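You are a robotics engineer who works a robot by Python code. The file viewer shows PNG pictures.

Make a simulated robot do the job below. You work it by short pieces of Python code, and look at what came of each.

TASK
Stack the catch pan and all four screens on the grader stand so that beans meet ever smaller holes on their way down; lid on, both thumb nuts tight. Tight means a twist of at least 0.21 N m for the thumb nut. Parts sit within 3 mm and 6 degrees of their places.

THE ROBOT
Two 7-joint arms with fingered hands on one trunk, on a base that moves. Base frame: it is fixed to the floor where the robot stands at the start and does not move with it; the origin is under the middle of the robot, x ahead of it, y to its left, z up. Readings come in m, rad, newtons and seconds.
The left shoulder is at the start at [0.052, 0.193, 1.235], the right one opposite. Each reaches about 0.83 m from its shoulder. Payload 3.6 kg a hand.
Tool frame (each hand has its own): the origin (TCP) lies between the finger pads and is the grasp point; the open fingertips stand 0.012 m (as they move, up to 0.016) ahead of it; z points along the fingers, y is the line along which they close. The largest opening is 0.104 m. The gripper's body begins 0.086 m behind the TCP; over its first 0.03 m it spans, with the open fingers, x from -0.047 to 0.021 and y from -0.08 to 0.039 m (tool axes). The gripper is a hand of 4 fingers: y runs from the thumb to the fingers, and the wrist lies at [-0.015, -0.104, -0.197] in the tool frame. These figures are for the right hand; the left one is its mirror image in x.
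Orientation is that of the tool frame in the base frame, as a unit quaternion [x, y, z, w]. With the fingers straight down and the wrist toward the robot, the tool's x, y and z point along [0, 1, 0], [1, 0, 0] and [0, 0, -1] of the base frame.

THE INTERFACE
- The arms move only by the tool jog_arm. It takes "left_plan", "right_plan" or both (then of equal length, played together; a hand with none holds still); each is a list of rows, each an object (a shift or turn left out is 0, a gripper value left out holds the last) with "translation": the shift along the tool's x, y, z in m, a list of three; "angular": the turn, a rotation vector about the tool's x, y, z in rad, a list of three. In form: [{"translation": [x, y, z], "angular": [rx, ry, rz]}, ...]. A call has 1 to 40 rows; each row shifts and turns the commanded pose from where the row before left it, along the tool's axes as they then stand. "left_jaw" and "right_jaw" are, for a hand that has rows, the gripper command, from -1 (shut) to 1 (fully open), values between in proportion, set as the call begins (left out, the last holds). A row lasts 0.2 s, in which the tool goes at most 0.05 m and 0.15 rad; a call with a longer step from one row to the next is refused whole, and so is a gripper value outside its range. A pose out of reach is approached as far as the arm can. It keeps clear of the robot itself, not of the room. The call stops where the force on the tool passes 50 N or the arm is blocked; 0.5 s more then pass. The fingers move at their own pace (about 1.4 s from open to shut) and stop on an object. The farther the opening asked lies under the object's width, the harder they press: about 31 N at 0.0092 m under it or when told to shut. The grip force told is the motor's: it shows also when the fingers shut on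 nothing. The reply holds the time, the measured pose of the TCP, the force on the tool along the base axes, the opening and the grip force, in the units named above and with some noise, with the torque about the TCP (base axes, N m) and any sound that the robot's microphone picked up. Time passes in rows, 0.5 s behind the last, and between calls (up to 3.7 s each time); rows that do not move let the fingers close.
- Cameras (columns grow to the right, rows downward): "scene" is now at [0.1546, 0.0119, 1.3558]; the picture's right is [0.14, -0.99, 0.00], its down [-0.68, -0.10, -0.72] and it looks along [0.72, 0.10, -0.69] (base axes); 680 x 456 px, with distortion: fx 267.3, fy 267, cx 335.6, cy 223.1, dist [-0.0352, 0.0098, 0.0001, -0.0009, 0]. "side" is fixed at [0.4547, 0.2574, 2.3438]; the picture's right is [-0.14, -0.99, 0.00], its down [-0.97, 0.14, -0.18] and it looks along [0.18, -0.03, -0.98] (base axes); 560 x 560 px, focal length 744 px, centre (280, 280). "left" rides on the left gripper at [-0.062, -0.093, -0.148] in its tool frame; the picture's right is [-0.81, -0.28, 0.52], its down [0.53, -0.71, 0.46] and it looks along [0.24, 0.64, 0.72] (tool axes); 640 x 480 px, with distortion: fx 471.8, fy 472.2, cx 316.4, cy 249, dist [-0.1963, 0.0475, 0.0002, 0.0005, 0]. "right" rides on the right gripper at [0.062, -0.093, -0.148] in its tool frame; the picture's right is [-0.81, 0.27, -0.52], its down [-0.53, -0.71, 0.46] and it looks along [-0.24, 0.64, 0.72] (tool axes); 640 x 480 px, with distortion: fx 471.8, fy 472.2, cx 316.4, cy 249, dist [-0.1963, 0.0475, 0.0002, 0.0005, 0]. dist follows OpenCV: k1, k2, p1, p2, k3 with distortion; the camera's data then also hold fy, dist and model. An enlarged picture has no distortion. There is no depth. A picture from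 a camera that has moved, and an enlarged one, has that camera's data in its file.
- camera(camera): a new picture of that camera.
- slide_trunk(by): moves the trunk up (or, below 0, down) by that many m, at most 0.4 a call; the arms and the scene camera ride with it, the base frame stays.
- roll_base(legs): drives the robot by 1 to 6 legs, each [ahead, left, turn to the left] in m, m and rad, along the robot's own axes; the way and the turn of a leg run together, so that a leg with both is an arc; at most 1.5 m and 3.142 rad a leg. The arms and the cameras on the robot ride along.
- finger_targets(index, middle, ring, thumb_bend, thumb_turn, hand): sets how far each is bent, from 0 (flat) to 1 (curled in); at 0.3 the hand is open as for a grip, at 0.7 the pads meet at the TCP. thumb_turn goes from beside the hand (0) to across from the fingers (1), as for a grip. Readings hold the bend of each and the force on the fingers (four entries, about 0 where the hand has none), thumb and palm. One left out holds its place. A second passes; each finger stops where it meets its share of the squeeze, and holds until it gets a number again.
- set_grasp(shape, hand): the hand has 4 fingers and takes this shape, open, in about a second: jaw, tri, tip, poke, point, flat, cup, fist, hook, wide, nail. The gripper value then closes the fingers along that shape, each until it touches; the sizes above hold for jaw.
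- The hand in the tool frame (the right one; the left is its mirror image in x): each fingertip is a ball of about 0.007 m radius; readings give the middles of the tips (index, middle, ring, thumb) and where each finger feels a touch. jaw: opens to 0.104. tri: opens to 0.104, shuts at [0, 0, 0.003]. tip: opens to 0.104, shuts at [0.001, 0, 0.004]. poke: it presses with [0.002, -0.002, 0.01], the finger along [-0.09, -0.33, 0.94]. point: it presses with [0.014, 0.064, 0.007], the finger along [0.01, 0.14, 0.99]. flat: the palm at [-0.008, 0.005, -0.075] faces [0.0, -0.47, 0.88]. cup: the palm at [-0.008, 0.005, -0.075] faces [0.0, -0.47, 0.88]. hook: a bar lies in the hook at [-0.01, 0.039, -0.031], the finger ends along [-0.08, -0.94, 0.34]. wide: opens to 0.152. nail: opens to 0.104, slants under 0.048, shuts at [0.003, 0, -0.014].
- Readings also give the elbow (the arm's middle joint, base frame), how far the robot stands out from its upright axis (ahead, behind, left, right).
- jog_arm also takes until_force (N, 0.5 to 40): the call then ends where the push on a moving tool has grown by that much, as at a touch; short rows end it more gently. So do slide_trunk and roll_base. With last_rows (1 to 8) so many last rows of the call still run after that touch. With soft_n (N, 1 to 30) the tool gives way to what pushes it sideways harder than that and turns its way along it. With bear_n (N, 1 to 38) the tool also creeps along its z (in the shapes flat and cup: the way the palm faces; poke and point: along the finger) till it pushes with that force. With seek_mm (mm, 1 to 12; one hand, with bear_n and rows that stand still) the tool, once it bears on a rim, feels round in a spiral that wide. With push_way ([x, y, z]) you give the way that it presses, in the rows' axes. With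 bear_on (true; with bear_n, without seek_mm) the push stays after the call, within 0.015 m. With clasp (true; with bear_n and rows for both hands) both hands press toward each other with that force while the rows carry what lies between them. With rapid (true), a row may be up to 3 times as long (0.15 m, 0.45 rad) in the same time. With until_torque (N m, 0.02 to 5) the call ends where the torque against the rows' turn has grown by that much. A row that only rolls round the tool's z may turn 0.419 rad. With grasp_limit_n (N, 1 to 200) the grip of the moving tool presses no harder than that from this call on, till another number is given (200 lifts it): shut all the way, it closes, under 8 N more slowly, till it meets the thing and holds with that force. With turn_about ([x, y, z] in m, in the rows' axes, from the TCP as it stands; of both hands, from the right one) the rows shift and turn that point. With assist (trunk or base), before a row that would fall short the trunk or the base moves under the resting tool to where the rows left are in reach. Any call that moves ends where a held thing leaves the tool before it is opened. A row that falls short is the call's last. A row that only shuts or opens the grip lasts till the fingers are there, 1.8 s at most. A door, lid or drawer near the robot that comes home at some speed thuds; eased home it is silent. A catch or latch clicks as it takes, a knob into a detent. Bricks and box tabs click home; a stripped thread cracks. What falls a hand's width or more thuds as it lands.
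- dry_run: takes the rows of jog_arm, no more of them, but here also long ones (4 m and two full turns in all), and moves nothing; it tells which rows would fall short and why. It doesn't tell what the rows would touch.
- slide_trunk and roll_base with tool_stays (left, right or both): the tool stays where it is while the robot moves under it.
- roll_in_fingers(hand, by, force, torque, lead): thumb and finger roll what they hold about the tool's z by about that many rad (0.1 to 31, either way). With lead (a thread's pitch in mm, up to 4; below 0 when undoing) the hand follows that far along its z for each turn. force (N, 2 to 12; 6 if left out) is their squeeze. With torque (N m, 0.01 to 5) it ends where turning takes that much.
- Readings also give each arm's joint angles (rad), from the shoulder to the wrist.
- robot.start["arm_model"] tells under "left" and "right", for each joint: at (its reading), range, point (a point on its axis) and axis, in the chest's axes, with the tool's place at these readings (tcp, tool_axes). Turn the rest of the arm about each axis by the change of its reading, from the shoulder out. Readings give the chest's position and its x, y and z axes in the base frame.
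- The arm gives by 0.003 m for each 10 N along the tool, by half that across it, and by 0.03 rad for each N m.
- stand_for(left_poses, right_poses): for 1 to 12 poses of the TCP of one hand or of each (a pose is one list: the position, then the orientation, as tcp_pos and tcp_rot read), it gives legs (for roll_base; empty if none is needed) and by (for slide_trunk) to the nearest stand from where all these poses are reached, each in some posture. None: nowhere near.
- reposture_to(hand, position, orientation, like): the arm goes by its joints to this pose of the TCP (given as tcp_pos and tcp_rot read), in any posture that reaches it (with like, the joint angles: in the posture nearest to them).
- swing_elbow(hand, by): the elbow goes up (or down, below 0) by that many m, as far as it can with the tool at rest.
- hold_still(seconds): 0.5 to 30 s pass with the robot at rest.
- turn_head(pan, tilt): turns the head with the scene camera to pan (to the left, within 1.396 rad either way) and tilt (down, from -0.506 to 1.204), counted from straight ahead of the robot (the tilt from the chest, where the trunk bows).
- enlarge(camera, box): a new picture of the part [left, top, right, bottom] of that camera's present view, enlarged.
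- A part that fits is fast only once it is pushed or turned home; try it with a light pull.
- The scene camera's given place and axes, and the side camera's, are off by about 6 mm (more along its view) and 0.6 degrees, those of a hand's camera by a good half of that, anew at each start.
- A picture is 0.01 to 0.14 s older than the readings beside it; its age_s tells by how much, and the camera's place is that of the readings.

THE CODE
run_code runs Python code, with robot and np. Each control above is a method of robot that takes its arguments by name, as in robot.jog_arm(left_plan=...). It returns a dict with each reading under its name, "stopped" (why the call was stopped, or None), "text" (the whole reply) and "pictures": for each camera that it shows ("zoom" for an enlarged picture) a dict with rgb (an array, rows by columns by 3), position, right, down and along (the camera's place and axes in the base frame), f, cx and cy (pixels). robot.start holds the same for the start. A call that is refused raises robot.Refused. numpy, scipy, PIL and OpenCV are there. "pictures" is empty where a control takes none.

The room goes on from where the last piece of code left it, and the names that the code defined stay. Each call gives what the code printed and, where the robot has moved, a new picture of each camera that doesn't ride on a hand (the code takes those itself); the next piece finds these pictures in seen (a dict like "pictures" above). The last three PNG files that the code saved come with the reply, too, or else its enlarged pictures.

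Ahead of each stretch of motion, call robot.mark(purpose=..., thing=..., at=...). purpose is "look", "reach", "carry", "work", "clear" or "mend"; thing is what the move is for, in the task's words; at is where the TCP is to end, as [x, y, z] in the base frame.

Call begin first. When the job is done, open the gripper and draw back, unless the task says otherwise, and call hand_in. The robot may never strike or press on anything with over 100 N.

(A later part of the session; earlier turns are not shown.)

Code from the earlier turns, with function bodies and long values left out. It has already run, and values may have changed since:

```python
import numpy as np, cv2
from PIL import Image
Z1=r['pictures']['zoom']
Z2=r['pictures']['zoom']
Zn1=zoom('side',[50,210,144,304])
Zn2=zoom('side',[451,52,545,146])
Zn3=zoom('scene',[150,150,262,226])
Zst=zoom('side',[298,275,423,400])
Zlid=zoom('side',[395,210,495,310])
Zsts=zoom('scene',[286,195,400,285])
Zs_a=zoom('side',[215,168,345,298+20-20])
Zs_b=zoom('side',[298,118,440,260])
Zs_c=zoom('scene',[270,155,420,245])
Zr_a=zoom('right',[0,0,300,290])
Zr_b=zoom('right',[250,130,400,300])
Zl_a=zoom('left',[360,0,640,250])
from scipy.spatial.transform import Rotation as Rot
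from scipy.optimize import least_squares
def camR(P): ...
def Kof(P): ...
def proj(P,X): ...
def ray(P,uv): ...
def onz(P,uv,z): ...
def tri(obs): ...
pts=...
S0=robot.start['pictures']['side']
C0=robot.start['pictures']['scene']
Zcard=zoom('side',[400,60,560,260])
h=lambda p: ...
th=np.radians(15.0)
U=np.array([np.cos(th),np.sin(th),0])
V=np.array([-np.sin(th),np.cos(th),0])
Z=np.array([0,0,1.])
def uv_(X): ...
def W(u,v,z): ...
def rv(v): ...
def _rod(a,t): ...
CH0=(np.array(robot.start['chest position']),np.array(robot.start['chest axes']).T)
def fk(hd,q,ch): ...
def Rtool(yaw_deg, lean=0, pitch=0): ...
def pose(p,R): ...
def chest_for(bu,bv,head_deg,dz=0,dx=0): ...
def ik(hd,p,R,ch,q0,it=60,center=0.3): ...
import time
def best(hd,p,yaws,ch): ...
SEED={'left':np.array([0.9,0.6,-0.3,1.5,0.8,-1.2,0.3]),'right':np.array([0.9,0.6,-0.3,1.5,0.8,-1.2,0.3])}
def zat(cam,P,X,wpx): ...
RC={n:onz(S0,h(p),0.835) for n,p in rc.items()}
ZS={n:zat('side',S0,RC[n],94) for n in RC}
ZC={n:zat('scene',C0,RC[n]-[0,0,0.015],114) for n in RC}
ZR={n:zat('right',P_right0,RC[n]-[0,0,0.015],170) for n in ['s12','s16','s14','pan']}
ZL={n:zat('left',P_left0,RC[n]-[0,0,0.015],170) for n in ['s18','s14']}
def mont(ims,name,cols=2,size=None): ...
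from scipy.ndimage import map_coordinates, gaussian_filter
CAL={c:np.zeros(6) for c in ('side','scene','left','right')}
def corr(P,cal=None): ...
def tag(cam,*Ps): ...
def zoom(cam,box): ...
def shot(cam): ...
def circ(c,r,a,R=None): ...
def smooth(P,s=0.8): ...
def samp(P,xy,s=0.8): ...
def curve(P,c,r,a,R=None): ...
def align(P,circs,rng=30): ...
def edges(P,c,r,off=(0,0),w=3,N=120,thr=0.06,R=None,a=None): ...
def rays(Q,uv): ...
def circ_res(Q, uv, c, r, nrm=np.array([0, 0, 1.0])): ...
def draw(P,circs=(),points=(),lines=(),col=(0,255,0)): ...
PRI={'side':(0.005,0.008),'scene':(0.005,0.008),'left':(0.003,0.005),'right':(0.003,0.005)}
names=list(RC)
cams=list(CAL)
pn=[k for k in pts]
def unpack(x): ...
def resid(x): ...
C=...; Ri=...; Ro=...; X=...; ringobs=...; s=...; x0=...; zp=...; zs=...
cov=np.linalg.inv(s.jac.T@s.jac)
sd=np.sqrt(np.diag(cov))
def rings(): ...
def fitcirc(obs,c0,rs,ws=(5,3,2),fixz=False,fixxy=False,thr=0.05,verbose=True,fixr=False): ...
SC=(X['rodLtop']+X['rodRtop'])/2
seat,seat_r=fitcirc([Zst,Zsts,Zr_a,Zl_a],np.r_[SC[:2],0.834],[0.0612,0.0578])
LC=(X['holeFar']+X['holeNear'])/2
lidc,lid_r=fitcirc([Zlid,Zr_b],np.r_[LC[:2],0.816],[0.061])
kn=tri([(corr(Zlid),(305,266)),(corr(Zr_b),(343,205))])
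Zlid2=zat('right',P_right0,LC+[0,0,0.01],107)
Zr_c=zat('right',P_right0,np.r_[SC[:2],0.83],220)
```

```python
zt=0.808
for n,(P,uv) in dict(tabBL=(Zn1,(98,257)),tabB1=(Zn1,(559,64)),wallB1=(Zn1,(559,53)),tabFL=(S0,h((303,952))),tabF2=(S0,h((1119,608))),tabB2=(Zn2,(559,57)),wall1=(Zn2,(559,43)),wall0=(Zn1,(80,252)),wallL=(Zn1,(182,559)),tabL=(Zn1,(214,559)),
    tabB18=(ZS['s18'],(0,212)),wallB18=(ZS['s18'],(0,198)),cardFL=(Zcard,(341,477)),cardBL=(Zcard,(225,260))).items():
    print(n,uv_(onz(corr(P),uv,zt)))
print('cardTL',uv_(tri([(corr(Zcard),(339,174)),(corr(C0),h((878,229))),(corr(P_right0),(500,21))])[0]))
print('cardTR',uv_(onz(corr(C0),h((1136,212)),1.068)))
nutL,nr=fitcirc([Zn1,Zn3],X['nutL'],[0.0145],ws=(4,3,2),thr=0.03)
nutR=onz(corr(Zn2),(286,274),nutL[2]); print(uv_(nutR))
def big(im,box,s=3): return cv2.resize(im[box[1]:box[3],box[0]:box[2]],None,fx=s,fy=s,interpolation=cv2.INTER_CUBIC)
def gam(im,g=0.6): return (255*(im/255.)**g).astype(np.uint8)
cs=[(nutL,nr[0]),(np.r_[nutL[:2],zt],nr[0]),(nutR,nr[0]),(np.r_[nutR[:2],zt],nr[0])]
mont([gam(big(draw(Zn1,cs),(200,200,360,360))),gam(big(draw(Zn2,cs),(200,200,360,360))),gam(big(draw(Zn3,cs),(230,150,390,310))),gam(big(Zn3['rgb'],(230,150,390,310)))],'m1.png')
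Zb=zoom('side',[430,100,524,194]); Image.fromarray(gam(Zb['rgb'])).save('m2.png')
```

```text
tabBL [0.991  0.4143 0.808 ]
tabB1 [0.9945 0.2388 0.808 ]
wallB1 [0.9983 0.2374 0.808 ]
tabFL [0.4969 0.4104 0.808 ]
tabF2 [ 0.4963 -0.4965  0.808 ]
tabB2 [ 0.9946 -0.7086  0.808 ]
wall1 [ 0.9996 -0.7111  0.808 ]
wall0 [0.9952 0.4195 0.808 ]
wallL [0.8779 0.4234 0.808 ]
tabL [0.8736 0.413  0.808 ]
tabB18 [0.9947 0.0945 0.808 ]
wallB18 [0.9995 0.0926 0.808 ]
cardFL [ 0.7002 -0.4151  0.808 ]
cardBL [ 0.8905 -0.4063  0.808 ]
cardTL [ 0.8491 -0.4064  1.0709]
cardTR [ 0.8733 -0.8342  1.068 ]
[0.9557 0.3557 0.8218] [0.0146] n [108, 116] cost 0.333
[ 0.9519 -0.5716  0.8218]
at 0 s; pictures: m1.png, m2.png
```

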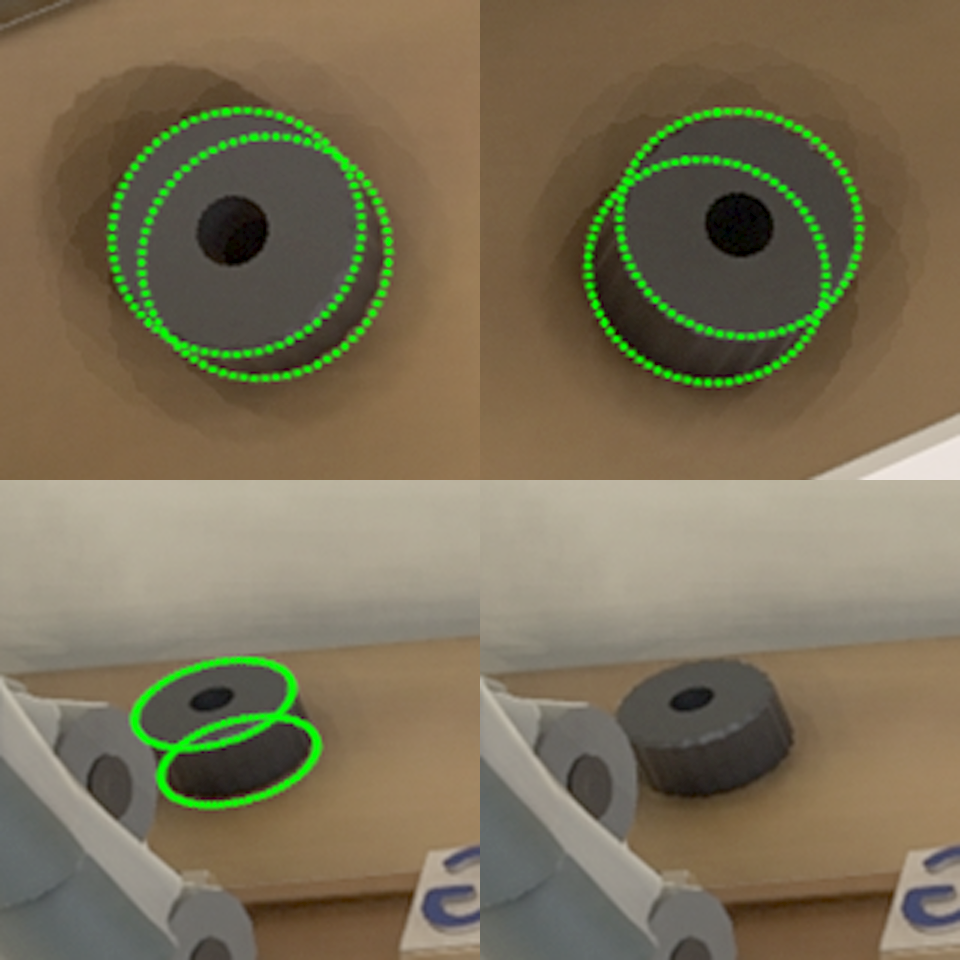

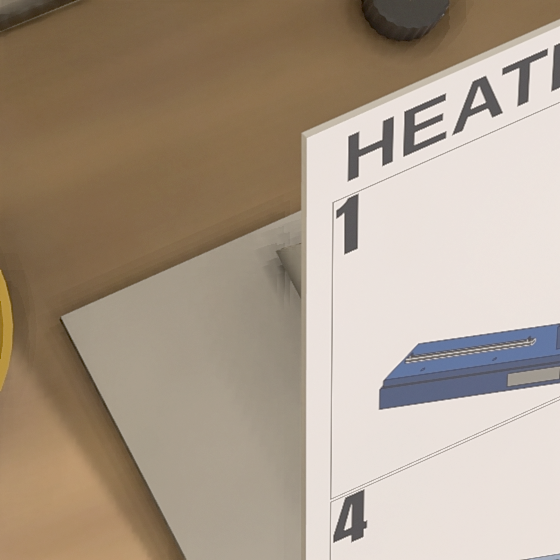

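```python
SEED['right']=np.array([0.9,1.15,-0.85,2.17,0.58,-1.15,1.0])
q,e,mg,P=ik('right',np.array([0.45,-0.25,0.9]),Rtool(-15),CH0,SEED['right'],it=100); print(q,e,mg,P[3])
SEED['left']=np.array([0.9,0.9,-0.6,1.7,0.58,-1.15,0.7]); SEED['right']=SEED['left'].copy()
def TT(hd):
    s=1 if hd=='left' else -1
    return dict(pan=(W(.7535,-.161,.822),[-50*s,40*s]),stlow=(W(.594,-.089,.84),[-25*s,15*s]),st2=(W(.594,-.089,.89),[-30*s,20*s]),sthi=(W(.594,-.089,.962),[-45*s,0,35*s]),s12=(W(.9085,-.1667,.822),[-58*s,40*s]),
  s16=(W(.909,-.321,.822),[-58,40] if hd=='left' else [-40]),s18=(W(.922,.013,.822),[-72*s,58*s]))
t=time.time(); res=[]
for bu in (0.18,0.22,0.26,0.30):
  for bv in (0.1,0.0,-0.1,-0.2,-0.3,-0.4):
    for hdg in (30,15,0,-15,-30):
        ch=chest_for(bu,bv,hdg); o={hd:{k:best(hd,p,y,ch) for k,(p,y) in TT(hd).items()} for hd in('left','right')}
        res.append(((bu,bv,hdg),o))
print(time.time()-t)
need=dict(pan='stlow',s12='st2',s16='sthi',s18='sthi')
def score(o,hands): return min(max(min(o[hd][k][0],o[hd][s][0]) for hd in hands) for k,s in need.items())
for hands in (['left'],['right'],['left','right']):
    print(hands)
    for b,o in sorted(res,key=lambda r:-score(r[1],hands))[:6]:
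        print('%.2f'%score(o,hands),b)
        for hd in hands: print('     ',hd,{k:(round(float(v[0]),2),v[1]) for k,v in o[hd].items()})
```

```text
[ 0.9696  1.181  -0.9463  2.1716  0.5834 -1.1278  1.036 ] 1.3644750657587797e-09 0.3416970087562925 [ 0.1452 -0.4718  1.1283]
45.02881932258606
['left']
0.28 (0.22, -0.4, -15)
      left {'pan': (0.92, -50), 'stlow': (0.35, -25), 'st2': (0.28, -30), 'sthi': (0.28, -45), 's12': (0.72, 40), 's16': (0.62, -58), 's18': (0.44, 58)}
0.24 (0.26, -0.4, 0)
      left {'pan': (0.92, -50), 'stlow': (0.32, -25), 'st2': (0.25, -30), 'sthi': (0.24, -45), 's12': (0.72, 40), 's16': (0.49, -58), 's18': (0.38, 58)}
0.18 (0.22, -0.4, -30)
      left {'pan': (0.7, -50), 'stlow': (0.35, -25), 'st2': (0.28, -30), 'sthi': (0.18, -45), 's12': (0.71, -58), 's16': (1.01, -58), 's18': (0.82, 58)}
0.18 (0.26, -0.4, -15)
      left {'pan': (0.76, -50), 'stlow': (0.27, -25), 'st2': (0.19, -30), 'sthi': (0.18, -45), 's12': (0.81, -58), 's16': (1.0, -58), 's18': (0.79, 58)}
0.14 (0.3, -0.4, 0)
      left {'pan': (0.76, -50), 'stlow': (0.24, -25), 'st2': (0.16, -30), 'sthi': (0.14, -45), 's12': (0.79, -58), 's16': (0.76, -58), 's18': (0.76, 58)}
0.11 (0.18, -0.3, -30)
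      left {'pan': (0.82, -50), 'stlow': (0.21, -25), 'st2': (0.12, -30), 'sthi': (0.11, -45), 's12': (0.65, 40), 's16': (0.65, 40), 's18': (0.69, 58)}
['right']
0.06 (0.18, 0.1, 30)
      right {'pan': (0.67, -40), 'stlow': (0.18, 25), 'st2': (0.09, 30), 'sthi': (0.06, 45), 's12': (0.84, -40), 's16': (0.61, -40), 's18': (0.58, -58)}
0.04 (0.3, -0.2, 30)
      right {'pan': (0.4, 50), 'stlow': (0.21, -15), 'st2': (0.08, -20), 'sthi': (0.04, 0), 's12': (1.03, 58), 's16': (0.38, -40), 's18': (0.77, 72)}
0.01 (0.22, 0.1, 15)
      right {'pan': (0.96, 50), 'stlow': (0.15, 25), 'st2': (0.05, 30), 'sthi': (0.01, 45), 's12': (0.77, -40), 's16': (0.75, -40), 's18': (0.39, -58)}
-0.00 (0.3, -0.1, 15)
      right {'pan': (0.49, 50), 'stlow': (0.19, -15), 'st2': (0.1, -20), 'sthi': (-0.0, -35), 's12': (1.12, 58), 's16': (0.53, -40), 's18': (0.63, 72)}
-0.01 (0.26, -0.1, 30)
      right {'pan': (0.48, 50), 'stlow': (0.11, -15), 'st2': (0.01, -20), 'sthi': (-0.01, -35), 's12': (1.21, 58), 's16': (0.64, -40), 's18': (0.85, 72)}
-0.01 (0.26, 0.1, 0)
      right {'pan': (0.96, 50), 'stlow': (0.15, 25), 'st2': (0.05, 30), 'sthi': (0.01, 45), 's12': (0.76, -40), 's16': (0.74, -40), 's18': (-0.01, -58)}
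['left', 'right']
0.28 (0.22, -0.4, -15)
      left {'pan': (0.92, -50), 'stlow': (0.35, -25), 'st2': (0.28, -30), 'sthi': (0.28, -45), 's12': (0.72, 40), 's16': (0.62, -58), 's18': (0.44, 58)}
      right {'pan': (-0.27, 50), 'stlow': (-0.18, 25), 'st2': (-0.17, 30), 'sthi': (-0.13, 45), 's12': (-0.28, 58), 's16': (-0.25, -40), 's18': (-0.57, 72)}
0.24 (0.26, -0.4, 0)
      left {'pan': (0.92, -50), 'stlow': (0.32, -25), 'st2': (0.25, -30), 'sthi': (0.24, -45), 's12': (0.72, 40), 's16': (0.49, -58), 's18': (0.38, 58)}
      right {'pan': (0.19, 50), 'stlow': (-0.02, 25), 'st2': (-0.01, 30), 'sthi': (0.05, 45), 's12': (-0.13, 58), 's16': (-0.08, -40), 's18': (-0.34, 72)}
0.18 (0.22, -0.4, -30)
      left {'pan': (0.7, -50), 'stlow': (0.35, -25), 'st2': (0.28, -30), 'sthi': (0.18, -45), 's12': (0.71, -58), 's16': (1.01, -58), 's18': (0.82, 58)}
      right {'pan': (-0.26, 50), 'stlow': (-0.28, 25), 'st2': (-0.27, 30), 'sthi': (-0.26, 45), 's12': (-0.5, 58), 's16': (-0.5, -40), 's18': (-0.65, 72)}
0.18 (0.26, -0.4, -15)
      left {'pan': (0.76, -50), 'stlow': (0.27, -25), 'st2': (0.19, -30), 'sthi': (0.18, -45), 's12': (0.81, -58), 's16': (1.0, -58), 's18': (0.79, 58)}
      right {'pan': (-0.13, 50), 'stlow': (-0.16, 25), 'st2': (-0.15, 30), 'sthi': (-0.13, 45), 's12': (-0.33, 58), 's16': (-0.31, -40), 's18': (-0.56, 72)}
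0.14 (0.3, -0.4, 0)
      left {'pan': (0.76, -50), 'stlow': (0.24, -25), 'st2': (0.16, -30), 'sthi': (0.14, -45), 's12': (0.79, -58), 's16': (0.76, -58), 's18': (0.76, 58)}
      right {'pan': (0.25, 50), 'stlow': (-0.02, 25), 'st2': (-0.02, 30), 'sthi': (0.02, 45), 's12': (-0.09, 58), 's16': (-0.09, -40), 's18': (-0.31, 72)}
0.11 (0.18, -0.3, -30)
      left {'pan': (0.82, -50), 'stlow': (0.21, -25), 'st2': (0.12, -30), 'sthi': (0.11, -45), 's12': (0.65, 40), 's16': (0.65, 40), 's18': (0.69, 58)}
      right {'pan': (-0.46, -40), 'stlow': (-0.13, 25), 'st2': (-0.12, 30), 'sthi': (-0.1, 45), 's12': (-0.43, 58), 's16': (-0.31, -40), 's18': (-0.62, 72)}
at 0 s; pictures: none, as the robot has not moved
```

```python
ST=dict(robot.start)
def upd(r):
    for k,v in r.items():
        if k not in('pictures','text'): ST[k]=v
    return r
def cur(hd='left'): return np.array(ST[hd+'_tcp_pos'],float),Rot.from_quat(ST[hd+'_tcp_rot']).as_matrix()
def chest(): 
    R=np.array(ST['chest axes']).T; u,s,vt=np.linalg.svd(R); return np.array(ST['chest position']),u@vt
def rows_of(p0,R0,poses):
    rows=[]
    for p,R in poses:
        rows.append(dict(translation=[float(x) for x in R0.T@(p-p0)],angular=[float(x) for x in Rot.from_matrix(R0.T@R).as_rotvec()])); p0,R0=p,R
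    return rows
def virt(b,p,R):
    # pose as seen from stand b, moved to the present stand
    Rz=rv([0,0,th+np.radians(b[2])]); return Rz.T@(p-W(b[0],b[1],0)),Rz.T@R
seq=[('pan^',.7535,-.161,.88,-50),('pan',.7535,-.161,.822,-50),('st^',.594,-.089,.87,-25),('st',.594,-.089,.84,-25),('12^',.9085,-.1667,.89,-58),('12',.9085,-.1667,.822,-58),('st',.594,-.089,.90,-30),
 ('14',.749,-.017,.822,-30),('st',.594,-.089,.93,-35),('16',.909,-.321,.822,-58),('st',.594,-.089,.96,-40),('18^',.922,.013,.9,20),('18',.922,.013,.822,58),('18^',.85,-.03,.95,20),('st',.594,-.089,.98,-40),
 ('lid^',.669,-.317,.95,20),('lid',.669,-.317,.83,45),('lid^',.669,-.317,1.02,0),('lidp',.594,-.089,1.02,-47),('lidp',.594,-.089,.98,-47)]
for b in [(0.26,-0.40,0),(0.24,-0.42,-10),(0.27,-0.45,0)]:
    ps=[virt(b,W(*s[1:4]),Rtool(s[4])) for s in seq]
    try:
        r1=robot.dry_run(left_plan=rows_of(*cur(),ps[:11])); print(b,r1['text'])
        r2=robot.dry_run(left_plan=rows_of(*cur(),ps[10:])); print(b,r2['text'])
    except robot.Refused as e: print('ref',e)
print(r1.keys())
```

```text
(0.26, -0.4, 0) left hand would fall short: row 6 (row 6: the arm is stretched; short by 0.009 m and 0.0 rad; another posture of the arm reaches the last pose; with assist the robot looks for a place from which the rows are in reach)
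left fingertips at the last pose, as now bent (base frame): [[0.373, 0.268, 0.958], [0.385, 0.281, 0.957], [0.397, 0.293, 0.961], [0.287, 0.348, 0.959]]
(0.26, -0.4, 0) left hand would fall short: row 6, 8, 9, 10 (row 6: joint 4 at its end (1 is at the shoulder); short by 0.158 m and 0.681 rad; another posture of the arm reaches the last pose; with assist the robot looks for a place from which the rows are in reach)
left fingertips at the last pose, as now bent (base frame): [[0.368, 0.264, 0.978], [0.381, 0.275, 0.977], [0.394, 0.286, 0.981], [0.292, 0.353, 0.979]]
(0.24, -0.42, -10) every row is in reach
left fingertips at the last pose, as now bent (base frame): [[0.337, 0.352, 0.958], [0.346, 0.367, 0.957], [0.356, 0.381, 0.961], [0.239, 0.416, 0.959]]
(0.24, -0.42, -10) left hand would fall short: row 6, 7, 9, 10 (row 6: joint 4 at its end (1 is at the shoulder); short by 0.154 m and 0.663 rad; another posture of the arm reaches the last pose; with assist the robot looks for a place from which the rows are in reach)
left fingertips at the last pose, as now bent (base frame): [[0.333, 0.347, 0.978], [0.344, 0.36, 0.977], [0.355, 0.373, 0.981], [0.243, 0.422, 0.979]]
(0.27, -0.45, 0) left hand would fall short: row 6 (row 6: the arm is stretched; short by 0.022 m and 0.0 rad; another posture of the arm reaches the last pose; with assist the robot looks for a place from which the rows are in reach)
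left fingertips at the last pose, as now bent (base frame): [[0.363, 0.318, 0.958], [0.375, 0.331, 0.957], [0.387, 0.343, 0.961], [0.277, 0.398, 0.959]]
(0.27, -0.45, 0) left hand would fall short: row 6, 7, 9 (row 6: joint 4 at its end (1 is at the shoulder); short by 0.132 m and 0.576 rad; another posture of the arm reaches the last pose; with assist the robot looks for a place from which the rows are in reach)
left fingertips at the last pose, as now bent (base frame): [[0.358, 0.314, 0.978], [0.371, 0.325, 0.977], [0.384, 0.336, 0.981], [0.282, 0.403, 0.979]]
dict_keys(['stopped', 'text', 'left hand would fall short', 'left fingertips at the last pose, as now bent (base frame)', 'pictures'])
at 0 s; pictures: scene, side
```

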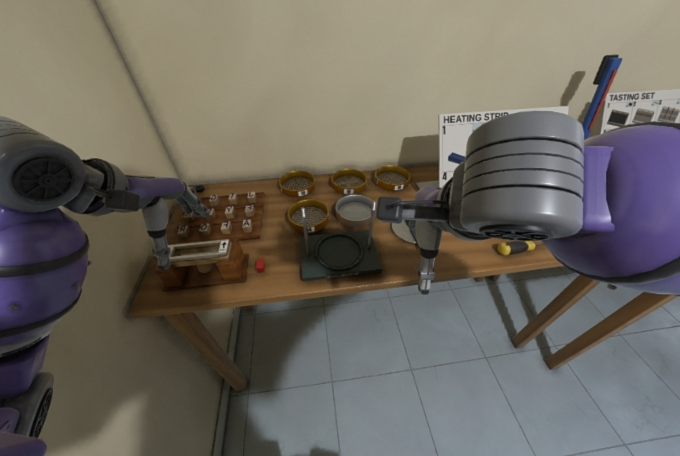

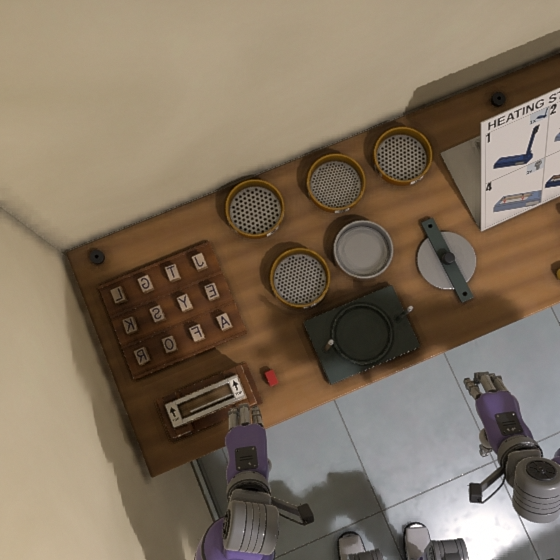

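```python
RODS=[uv_(X['rodLtop']),uv_(X['rodRtop'])]
M_uv=np.array([U,V,Z])
def arm_spheres(hd,p,R,P,opening=0.134):
    s=1 if hd=='left' else -1; S=[]
    for t in np.linspace(0.3,1,5): S.append((*(P[1]+t*(P[3]-P[1])),0.06,0))
    for t in np.linspace(0.1,1,10): S.append((*(P[3]+t*(P[5]-P[3])),0.06-0.012*t,1))
    S.append((*P[5],0.056,2))
    wr=np.array([0.015*s,-0.104,-0.197]); ax=np.array([0,0.602,0.799])
    T=[(wr+ax*0.06,0.042,3),(wr+ax*0.085,0.038,3),(np.array([-0.062*s,-0.097,-0.153]),0.024,4),(np.array([-0.035*s,-0.085,-0.153]),0.012,4)]
    for x in(-0.006,0.029):
        for y,z in((-0.03,-0.112),(-0.005,-0.10),(0.02,-0.087)): T.append((np.array([x*s,y,z]),0.018,5))
    T+=[(np.array([0,-0.055,-0.085]),0.024,5)]
    g=opening/2+0.007
    for x0,x1,b in((-0.012,-0.006,0.0),(0.012,0.011,0.006),(0.036,0.028,0.002)):
        T+=[(np.array([x1*s,g,0]),0.008,6),(np.array([(0.8*x1+0.2*x0)*s,0.75*g+0.016+b,-0.02]),0.009,6),(np.array([(x0+x1)/2*s,0.5*g+0.026+b,-0.042]),0.010,6),(np.array([x0*s,0.2*g+0.029,-0.062]),0.011,6)]
    T+=[(np.array([0,-g,0]),0.009,7),(np.array([0,-0.75*g-0.018,-0.028]),0.011,7),(np.array([0,-0.4*g-0.038,-0.056]),0.015,7)]
    for c,r,k in T: S.append((*(p+R@c),r,k))
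    return np.array(S)
PARTS=['upper','fore','wrist','cuff','cam','palm','fingers','thumb']
cardA=np.array([0.7002,-0.41,0.81]); cardE=np.array([0.149,0,0.261]); cardLn=np.linalg.norm(cardE); cardE/=cardLn
def clear(S,skip=()):
    c=S[:,:3]@M_uv.T; r=S[:,3]; D={}
    for nm,rd in zip(('rodL','rodR'),RODS):
        D[nm]=np.sqrt((c[:,0]-rd[0])**2+(c[:,1]-rd[1])**2+np.maximum(c[:,2]-rd[2],0)**2)-r-0.004
    D['wall']=0.9995-c[:,0]-r; D['wallL']=0.423-c[:,1]-r
    t=np.clip((c-cardA)@cardE,0,cardLn); q=cardA+t[:,None]*cardE; q[:,1]=np.clip(c[:,1],-0.84,-0.408)
    D['card']=np.linalg.norm(c-q,axis=1)-r-0.003
    out={k:(float(d.min()),PARTS[int(S[d.argmin(),4])]) for k,d in D.items() if k not in skip}
    return out
def minclear(S,skip=()):
    o=clear(S,skip); k=min(o,key=lambda k:o[k][0]); return o[k][0],k,o[k][1]
def null_scan(hd,p,R,ch,q0,steps=14,h=0.15):
    q,e,mg,P=ik(hd,p,R,ch,q0,it=40)
    if e>0.002: return []
    out=[(q,mg,P)]
    for sg in(1,-1):
        qq=q.copy(); prev=None
        for k in range(steps):
            pp,RR,P,Ax=fk(hd,qq,ch); J=np.r_[np.cross(Ax,pp-P).T,Ax.T]; n=np.linalg.svd(J)[2][-1]
            n=n*sg*np.sign(n[2]) if prev is None else n*np.sign(n@prev); prev=n
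            qq,e,mg,P=ik(hd,p,R,ch,qq+h*n,it=5,center=0)
            if e>0.002 or mg<1e-6: break
            out.append((qq,mg,P))
    return sorted(out,key=lambda o:o[2][3][2])
seq=[('pan',.7535,-.161,.822,-50),('pan',.7535,-.161,.822,40),('st',.594,-.089,.84,-25),('st',.594,-.089,.84,0),('12',.9085,-.1667,.822,22),('st',.594,-.089,.87,-15),
 ('14',.749,-.017,.822,-20),('14',.749,-.017,.822,20),('16',.909,-.321,.822,-58),('16',.909,-.321,.822,22),('18',.922,.013,.822,45),('st',.594,-.089,.965,-40),('st',.594,-.089,.965,-10),
 ('lid',.669,-.317,.83,-110),('lid',.669,-.317,.83,30),('lidp',.594,-.089,1.015,-22),('lidp',.594,-.089,1.015,-62)]
for b in [(0.23,-0.41,-10),(0.23,-0.38,-5)]:
    ch=chest_for(*b); print(b)
    for s in seq:
        p,R=W(*s[1:4]),Rtool(s[4]); o=null_scan('left',p,R,ch,SEED['left'])
        o=[x for x in o if x[2][3][2]>0.98]
        print(s[0],s[4],' | '.join('z%.2f m%.2f c%.0f%s'%(x[2][3][2],x[1],*(lambda m:(m[0]*1000,m[1][-1]+m[2][:3]))(minclear(arm_spheres('left',p,R,x[2])))) for x in o[::3]))
```

```text
(0.23, -0.41, -10)
pan -50 z0.99 m0.72 c5Lfor | z1.03 m0.93 c-3Lfor | z1.07 m0.95 c4Lfor | z1.11 m0.95 c15Lfor | z1.14 m0.95 c25Lfor | z1.16 m0.95 c32Lfor | z1.18 m0.78 c36Rcam | z1.20 m0.47 c36Rcam
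pan 40 z0.99 m0.44 c-33Rfor | z1.03 m0.47 c-19Rfor | z1.07 m0.52 c-5Rfor | z1.11 m0.58 c6Rfor | z1.14 m0.64 c13Rfor | z1.17 m0.66 c21Rfor
st -25 z1.22 m0.26 c18Lcuf | z1.23 m0.37 c18Lcuf | z1.24 m0.37 c18Lcuf | z1.25 m0.37 c18Lcuf | z1.26 m0.37 c18Lcuf | z1.27 m0.37 c18Lcuf | z1.28 m0.37 c18Lcuf | z1.29 m0.37 c18Lcuf | z1.30 m0.37 c18Lcuf | z1.32 m0.35 c18Lcuf
st 0 z1.22 m0.24 c29Lpal | z1.23 m0.24 c29Lpal | z1.24 m0.24 c29Lpal | z1.25 m0.24 c29Lpal | z1.26 m0.24 c29Lpal | z1.27 m0.24 c29Lpal | z1.28 m0.24 c29Lpal | z1.30 m0.24 c29Lpal | z1.32 m0.24 c29Lpal | z1.32 m0.11 c29Lpal
12 22 z1.00 m0.52 c-13Rfor | z1.00 m0.64 c-31Rfor | z1.01 m0.35 c12lfin | z1.01 m0.81 c-29Rfor | z1.03 m0.88 c-11Rfor | z1.06 m0.93 c12lfin | z1.09 m1.00 c12lfin | z1.12 m1.09 c12lfin | z1.16 m0.75 c12lfin | z1.19 m0.40 c12lfin
st -15 z1.21 m0.24 c27Lpal | z1.24 m0.24 c27Lpal | z1.25 m0.24 c27Lpal | z1.27 m0.24 c27Lpal | z1.28 m0.24 c27Lpal | z1.30 m0.24 c27Lpal | z1.31 m0.24 c27Lpal | z1.33 m0.24 c27Lpal | z1.34 m0.24 c27Lpal | z1.35 m0.22 c27Lpal
14 -20 z0.98 m0.73 c-25Lfor | z1.02 m0.94 c-9Lfor | z1.07 m1.02 c4Lfor | z1.12 m1.02 c15Lfor | z1.15 m1.02 c20Lfor | z1.17 m1.02 c21Lwri | z1.18 m1.02 c21Lwri | z1.19 m1.01 c21Lwri | z1.20 m0.67 c21Lwri
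14 20 z0.99 m0.80 c-15Lfor | z1.04 m0.80 c-13Lfor | z1.09 m0.80 c-6Lfor | z1.14 m0.80 c1Lfor | z1.16 m0.80 c4Lfor | z1.17 m0.80 c6Lfor | z1.19 m0.80 c7Lfor | z1.20 m0.71 c8Lwri
16 -58 z1.07 m0.54 c17lfin | z1.07 m0.49 c17lfin | z1.07 m0.54 c17lfin | z1.08 m0.41 c17lfin | z1.08 m0.54 c17lfin | z1.09 m0.54 c17lfin | z1.11 m0.54 c17lfin | z1.12 m0.54 c17lfin | z1.14 m0.50 c17lfin | z1.15 m0.18 c17lfin
16 22 z1.01 m0.39 c4dwri | z1.01 m0.28 c4dwri | z1.02 m0.55 c4dwri | z1.02 m0.12 c4dwri | z1.04 m0.68 c4dwri | z1.05 m0.75 c4dwri | z1.09 m0.82 c4dwri | z1.12 m0.85 c4dwri | z1.15 m0.67 c4dwri | z1.19 m0.34 c4dwri
18 45 z1.07 m0.53 c13lfin | z1.07 m0.53 c13lfin | z1.08 m0.53 c13lfin | z1.08 m0.53 c13lfin | z1.09 m0.53 c13lfin | z1.09 m0.52 c13lfin | z1.11 m0.52 c13lfin | z1.12 m0.52 c13lfin | z1.14 m0.52 c13lfin | z1.15 m0.49 c13lfin
st -40 z1.37 m0.26 c42Rfin | z1.38 m0.26 c42Rfin | z1.39 m0.26 c42Rfin | z1.40 m0.26 c42Rfin | z1.41 m0.26 c42Rfin | z1.42 m0.26 c42Rfin | z1.43 m0.20 c42Rfin | z1.44 m0.05 c42Rfin
st -10 z1.18 m0.06 c66Lpal | z1.23 m0.06 c66Lpal | z1.27 m0.06 c66Lpal | z1.31 m0.06 c66Lpal | z1.34 m0.06 c66Lpal | z1.37 m0.06 c66Lpal | z1.39 m0.06 c66Lpal | z1.41 m0.06 c66Lpal | z1.42 m0.06 c66Lpal | z1.44 m0.06 c66Lpal
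lid -110 z0.98 m0.32 c-39Rfor | z1.02 m0.53 c-16Rfor | z1.06 m0.73 c9Rfor | z1.10 m0.88 c26Rfor | z1.13 m0.88 c27dfin | z1.17 m0.74 c27dfin | z1.20 m0.45 c27dfin | z1.23 m0.20 c27dfin
lid 30 z0.98 m0.17 c45Rfor | z1.02 m0.18 c25Rfor | z1.06 m0.22 c22Rfor | z1.10 m0.29 c34Rfor
lidp -22 z1.26 m0.10 c73Rfin | z1.31 m0.10 c73Rfin | z1.36 m0.10 c73Rfin | z1.41 m0.10 c73Rfin | z1.43 m0.10 c73Rfin | z1.44 m0.10 c73Rfin | z1.44 m0.10 c73Rfin | z1.44 m0.10 c73Rfin | z1.44 m0.10 c73Rfin | z1.44 m0.10 c73Rfin
lidp -62 z1.10 m0.05 c29Rfin | z1.15 m0.38 c29Rfin | z1.20 m0.38 c29Rfin | z1.24 m0.38 c29Rfin | z1.27 m0.38 c29Rfin | z1.31 m0.38 c29Rfin | z1.35 m0.38 c29Rfin | z1.39 m0.12 c29Rfin
(0.23, -0.38, -5)
pan -50 z0.99 m0.73 c-3Lfor | z1.02 m0.93 c-10Lfor | z1.06 m0.96 c-3Lfor | z1.10 m0.96 c9Lfor | z1.13 m0.96 c21Lfor | z1.16 m0.88 c31Lfor | z1.19 m0.56 c36Rcam | z1.21 m0.30 c36Rcam
pan 40 z0.98 m0.40 c-35Rfor | z1.02 m0.42 c-22Rfor | z1.06 m0.46 c-7Rfor | z1.10 m0.53 c6Rfor | z1.14 m0.61 c14Rfor | z1.18 m0.53 c24Rfor
st -25 z1.22 m0.33 c18Lcuf | z1.22 m0.33 c18Lcuf | z1.22 m0.33 c18Lcuf | z1.22 m0.33 c18Lcuf | z1.23 m0.33 c18Lcuf | z1.23 m0.33 c18Lcuf | z1.25 m0.33 c18Lcuf | z1.26 m0.33 c18Lcuf | z1.28 m0.33 c18Lcuf | z1.30 m0.33 c18Lcuf
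st 0 z0.98 m0.21 c29Lpal | z1.03 m0.21 c29Lpal | z1.09 m0.21 c29Lpal | z1.15 m0.21 c29Lpal | z1.19 m0.21 c29Lpal | z1.20 m0.21 c29Lpal | z1.20 m0.21 c29Lpal | z1.21 m0.21 c29Lpal | z1.21 m0.21 c29Lpal | z1.21 m0.21 c29Lpal
12 22 z1.01 m0.45 c-24Rfor | z1.01 m0.56 c-31Rfor | z1.02 m0.29 c3Rfor | z1.03 m0.71 c-16Rfor | z1.04 m0.15 c12lfin | z1.06 m0.87 c12lfin | z1.09 m0.95 c12lfin | z1.12 m0.98 c12lfin | z1.15 m0.69 c12lfin | z1.19 m0.35 c12lfin
st -15 z1.22 m0.21 c27Lpal | z1.23 m0.21 c27Lpal | z1.24 m0.21 c27Lpal | z1.24 m0.21 c27Lpal | z1.25 m0.21 c27Lpal | z1.26 m0.21 c27Lpal | z1.28 m0.21 c27Lpal | z1.31 m0.21 c27Lpal | z1.33 m0.21 c27Lpal | z1.35 m0.21 c27Lpal
14 -20 z0.99 m0.82 c-14Lfor | z1.03 m0.99 c-1Lfor | z1.07 m0.99 c11Lfor | z1.11 m0.99 c18Lfor | z1.14 m0.99 c21Lfor | z1.16 m0.99 c21Lwri | z1.18 m0.89 c21Lwri | z1.20 m0.55 c21Lwri
14 20 z0.99 m0.79 c-19Lfor | z1.03 m0.79 c-17Lfor | z1.08 m0.79 c-10Lfor | z1.12 m0.79 c-3Lfor | z1.14 m0.79 c2Lfor | z1.16 m0.79 c5Lfor | z1.18 m0.69 c7Lfor
16 -58 
16 22 z1.04 m0.27 c4dwri | z1.04 m0.19 c4dwri | z1.04 m0.40 c4dwri | z1.05 m0.06 c4dwri | z1.06 m0.50 c4dwri | z1.08 m0.57 c4dwri | z1.11 m0.61 c4dwri | z1.13 m0.60 c4dwri | z1.16 m0.45 c4dwri | z1.19 m0.13 c4dwri
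18 45 z1.08 m0.43 c13lfin | z1.09 m0.43 c13lfin | z1.09 m0.43 c13lfin | z1.09 m0.43 c13lfin | z1.09 m0.43 c13lfin | z1.10 m0.43 c13lfin | z1.11 m0.43 c13lfin | z1.12 m0.43 c13lfin | z1.13 m0.43 c13lfin | z1.14 m0.43 c13lfin
st -40 z1.20 m0.21 c42Rfin | z1.23 m0.21 c42Rfin | z1.25 m0.21 c42Rfin | z1.28 m0.21 c42Rfin | z1.31 m0.21 c42Rfin | z1.34 m0.21 c42Rfin | z1.37 m0.21 c42Rfin | z1.38 m0.21 c42Rfin | z1.39 m0.21 c42Rfin | z1.39 m0.01 c42Rfin
st -10 z1.21 m0.02 c66Lpal | z1.24 m0.02 c66Lpal | z1.26 m0.02 c66Lpal | z1.28 m0.02 c66Lpal | z1.31 m0.02 c66Lpal | z1.34 m0.02 c66Lpal | z1.37 m0.02 c66Lpal | z1.40 m0.02 c66Lpal | z1.42 m0.02 c66Lpal | z1.44 m0.02 c66Lpal
lid -110 z0.98 m0.31 c-41Rfor | z1.01 m0.51 c-18Rfor | z1.05 m0.71 c7Rfor | z1.09 m0.89 c25Rfor | z1.13 m0.96 c27dfin | z1.17 m0.67 c27dfin | z1.20 m0.41 c27dfin | z1.23 m0.19 c27dfin
lid 30 z0.98 m0.14 c38Rfor | z1.02 m0.16 c20Rfor | z1.07 m0.22 c21Rfor
lidp -22 z1.19 m0.06 c73Rfin | z1.23 m0.06 c73Rfin | z1.26 m0.06 c73Rfin | z1.29 m0.06 c73Rfin | z1.33 m0.06 c73Rfin | z1.37 m0.06 c73Rfin | z1.41 m0.06 c73Rfin | z1.43 m0.06 c73Rfin | z1.44 m0.06 c73Rfin | z1.44 m0.06 c73Rfin
lidp -62 z1.17 m0.21 c29Rfin | z1.20 m0.33 c29Rfin | z1.22 m0.33 c29Rfin | z1.24 m0.33 c29Rfin | z1.27 m0.33 c29Rfin | z1.29 m0.33 c29Rfin | z1.33 m0.33 c29Rfin | z1.37 m0.33 c29Rfin | z1.40 m0.07 c29Rfin
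at 0 s; pictures: none, as the robot has not moved
```

```python
def leg_to(bu,bv,hdg):
    x,y,hh=ST['robot x, y, heading']; tgt=W(bu,bv,0)[:2]; phi=th+np.radians(hdg)-hh
    d=rv([0,0,-hh-phi/2])[:2,:2]@(tgt-[x,y]); k=1 if abs(phi)<1e-6 else (phi/2)/np.sin(phi/2)
    return [float(d[0]*k),float(d[1]*k),float(phi)]
def status(hd='left'):
    p,R=cur(hd); y=R[:,1]; 
    print('t',ST['time_s'],'uvz',uv_(p),'yaw %.2f'%np.degrees(np.arctan2(y@V,y@U)),'zaxis',uv_(R[:,2]),'F',ST[hd+'_contact_force'],'M',ST[hd+'_moment'],'w',ST[hd+'_gripper_width'],'gf',ST[hd+'_grasp_force'],'stop',ST['stopped'])
    print('  q',ST[hd+'_joint angles'],'elbow',uv_(ST[hd+'_elbow']),'chest',uv_(ST['chest position']),'trunk',ST['trunk travel left (down, up)'])
robot.mark(purpose='reach',thing='catch pan',at=[float(x) for x in np.r_[C['pan'],0.825]])
lg=leg_to(0.235,-0.41,-10); print(lg)
r=upd(robot.roll_base(legs=[lg])); print(r['text'])
r=upd(robot.set_grasp(shape='wide',hand='left')); print(r['text']); status()
```

```text
[0.316793972785398, -0.34666091604305294, 0.08726646259971646]
time_s: 3.6
left_tcp_pos: [0.723, 0.0189, 1.0452]
left_tcp_rot: [0.674, 0.738, 0.0, 0.0]
left_contact_force: [0.0, 0.0, -0.4]
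left_moment: [-0.02, -0.02, -0.03]
left_gripper_width: 0.1036
left_grasp_force: 0.1
left_shape: jaw
left_bend: [0.3, 0.3, 0.3, 0.3, 0.97]
left_finger forces: [0.0, 0.1, 0.0, 0.1, 0.1, 0.1]
left_fingertips: [[-0.0055, 0.0583, 0.0029], [0.0111, 0.0586, 0.0038], [0.0281, 0.0602, -0.0009], [-0.0004, -0.0587, 0.0019]]
left_joint angles: [0.663, 0.693, 0.215, 2.344, 0.78, -1.927, 0.36]
left_elbow: [0.4467, 0.0875, 1.0174]
right_tcp_pos: [0.7543, -0.3577, 1.0604]
right_tcp_rot: [0.675, 0.738, -0.001, 0.001]
right_contact_force: [-0.9, 0.1, 0.5]
right_moment: [0.0, 0.0, -0.04]
right_gripper_width: 0.1034
right_grasp_force: 0.0
right_shape: jaw
right_bend: [0.3, 0.3, 0.3, 0.3, 0.97]
right_finger forces: [0.0, 0.0, 0.0, 0.0, 0.1, 0.0]
right_fingertips: [[0.0059, 0.0581, 0.0031], [-0.01, 0.0586, 0.0042], [-0.0279, 0.0585, 0.0001], [0.0001, -0.0588, 0.0014]]
right_joint angles: [1.749, 0.698, -1.278, 2.382, -2.22, 1.805, -1.634]
right_elbow: [0.6747, -0.6623, 1.1928]
trunk travel left (down, up): [-0.463, 0.074]
robot x, y, heading: [0.3376, -0.319, 0.088]
stands out: [0.491, 0.26, 0.472, 0.44]
chest position: [0.3697, -0.3185, 1.2423]
chest axes: [[0.9264, 0.0841, -0.367], [-0.0907, 0.9959, -0.0006], [0.3654, 0.0338, 0.9302]]
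head pan, tilt: [0.138, 0.763]
time_s: 4.5
left_tcp_pos: [0.7233, 0.0178, 1.0442]
left_tcp_rot: [0.674, 0.738, 0.0, 0.0]
left_contact_force: [-0.2, 0.1, 0.1]
left_moment: [0.01, -0.03, 0.0]
left_gripper_width: 0.1487
left_grasp_force: 0.1
left_shape: wide
left_bend: [0.15, 0.17, 0.15, 0.0, 1.0]
left_finger forces: [0.0, 0.0, 0.1, 0.0, 0.0, 0.0]
left_fingertips: [[-0.0059, 0.0823, -0.0133], [0.0105, 0.0821, -0.013], [0.0277, 0.0802, -0.0151], [0.0012, -0.0817, -0.0141]]
left_joint angles: [0.663, 0.693, 0.215, 2.344, 0.78, -1.927, 0.36]
left_elbow: [0.4489, 0.0862, 1.0158]
right_tcp_pos: [0.7554, -0.3592, 1.0592]
right_tcp_rot: [0.675, 0.738, 0.0, 0.0]
right_contact_force: [0.7, -0.5, 0.6]
right_moment: [0.0, 0.0, 0.0]
right_gripper_width: 0.1034
right_grasp_force: 0.1
right_shape: jaw
right_bend: [0.3, 0.3, 0.3, 0.3, 0.97]
right_finger forces: [0.0, 0.0, 0.0, 0.1, 0.1, 0.0]
right_fingertips: [[0.0059, 0.0581, 0.0031], [-0.01, 0.0586, 0.0042], [-0.0279, 0.0585, 0.0001], [0.0001, -0.0588, 0.0014]]
right_joint angles: [1.749, 0.698, -1.278, 2.382, -2.22, 1.805, -1.634]
right_elbow: [0.676, -0.6668, 1.1931]
trunk travel left (down, up): [-0.463, 0.074]
robot x, y, heading: [0.338, -0.3192, 0.088]
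stands out: [0.512, 0.26, 0.472, 0.441]
chest position: [0.3703, -0.3191, 1.2432]
chest axes: [[0.9263, 0.0843, -0.3673], [-0.0906, 0.9959, 0.0], [0.3657, 0.0333, 0.9301]]
head pan, tilt: [0.138, 0.763]
t 4.5 uvz [ 0.7033 -0.17    1.0442] yaw -9.81 zaxis [ 0.  0. -1.] F [-0.2, 0.1, 0.1] M [0.01, -0.03, 0.0] w 0.1487 gf 0.1 stop None
  q [0.663, 0.693, 0.215, 2.344, 0.78, -1.927, 0.36] elbow [ 0.4559 -0.0329  1.0158] chest [ 0.2751 -0.4041  1.2432] trunk [-0.463, 0.074]
at 5 s; pictures: scene, side
```

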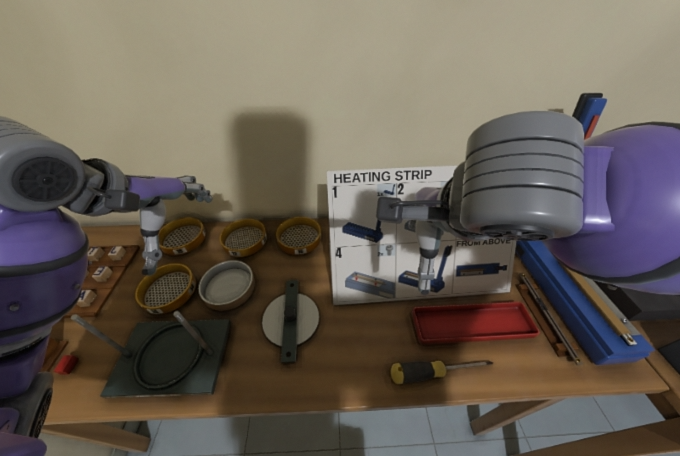

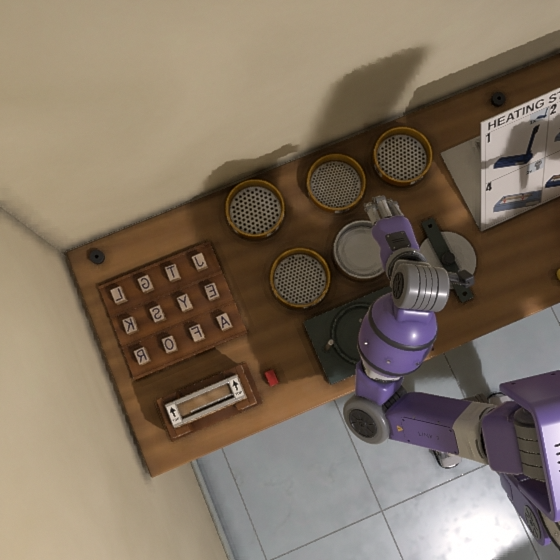

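```python
C1=shot('scene'); L1=shot('left')
allc=lambda: rings()+[(seat,r) for r in seat_r]+[(lidc,lid_r[0])]
ZC1={n:zat('scene',C1,np.r_[C[n],0.835],114) for n in names}
ZC1['seat']=zat('scene',C1,seat+[0,0,0.05],190); ZC1['lid']=zat('scene',C1,lidc,130)
kp=[X[k] for k in pn]
mont([draw(L1,allc(),kp),draw(ZC1['pan'],allc(),kp),draw(ZC1['seat'],allc(),kp),draw(ZC1['lid'],allc(),kp)],'m1.png')
Zh=zoom('scene',[90,150,250,290]); Image.fromarray(Zh['rgb']).save('m2.png')
```

```text
at 5 s; pictures: m1.png, m2.png
```

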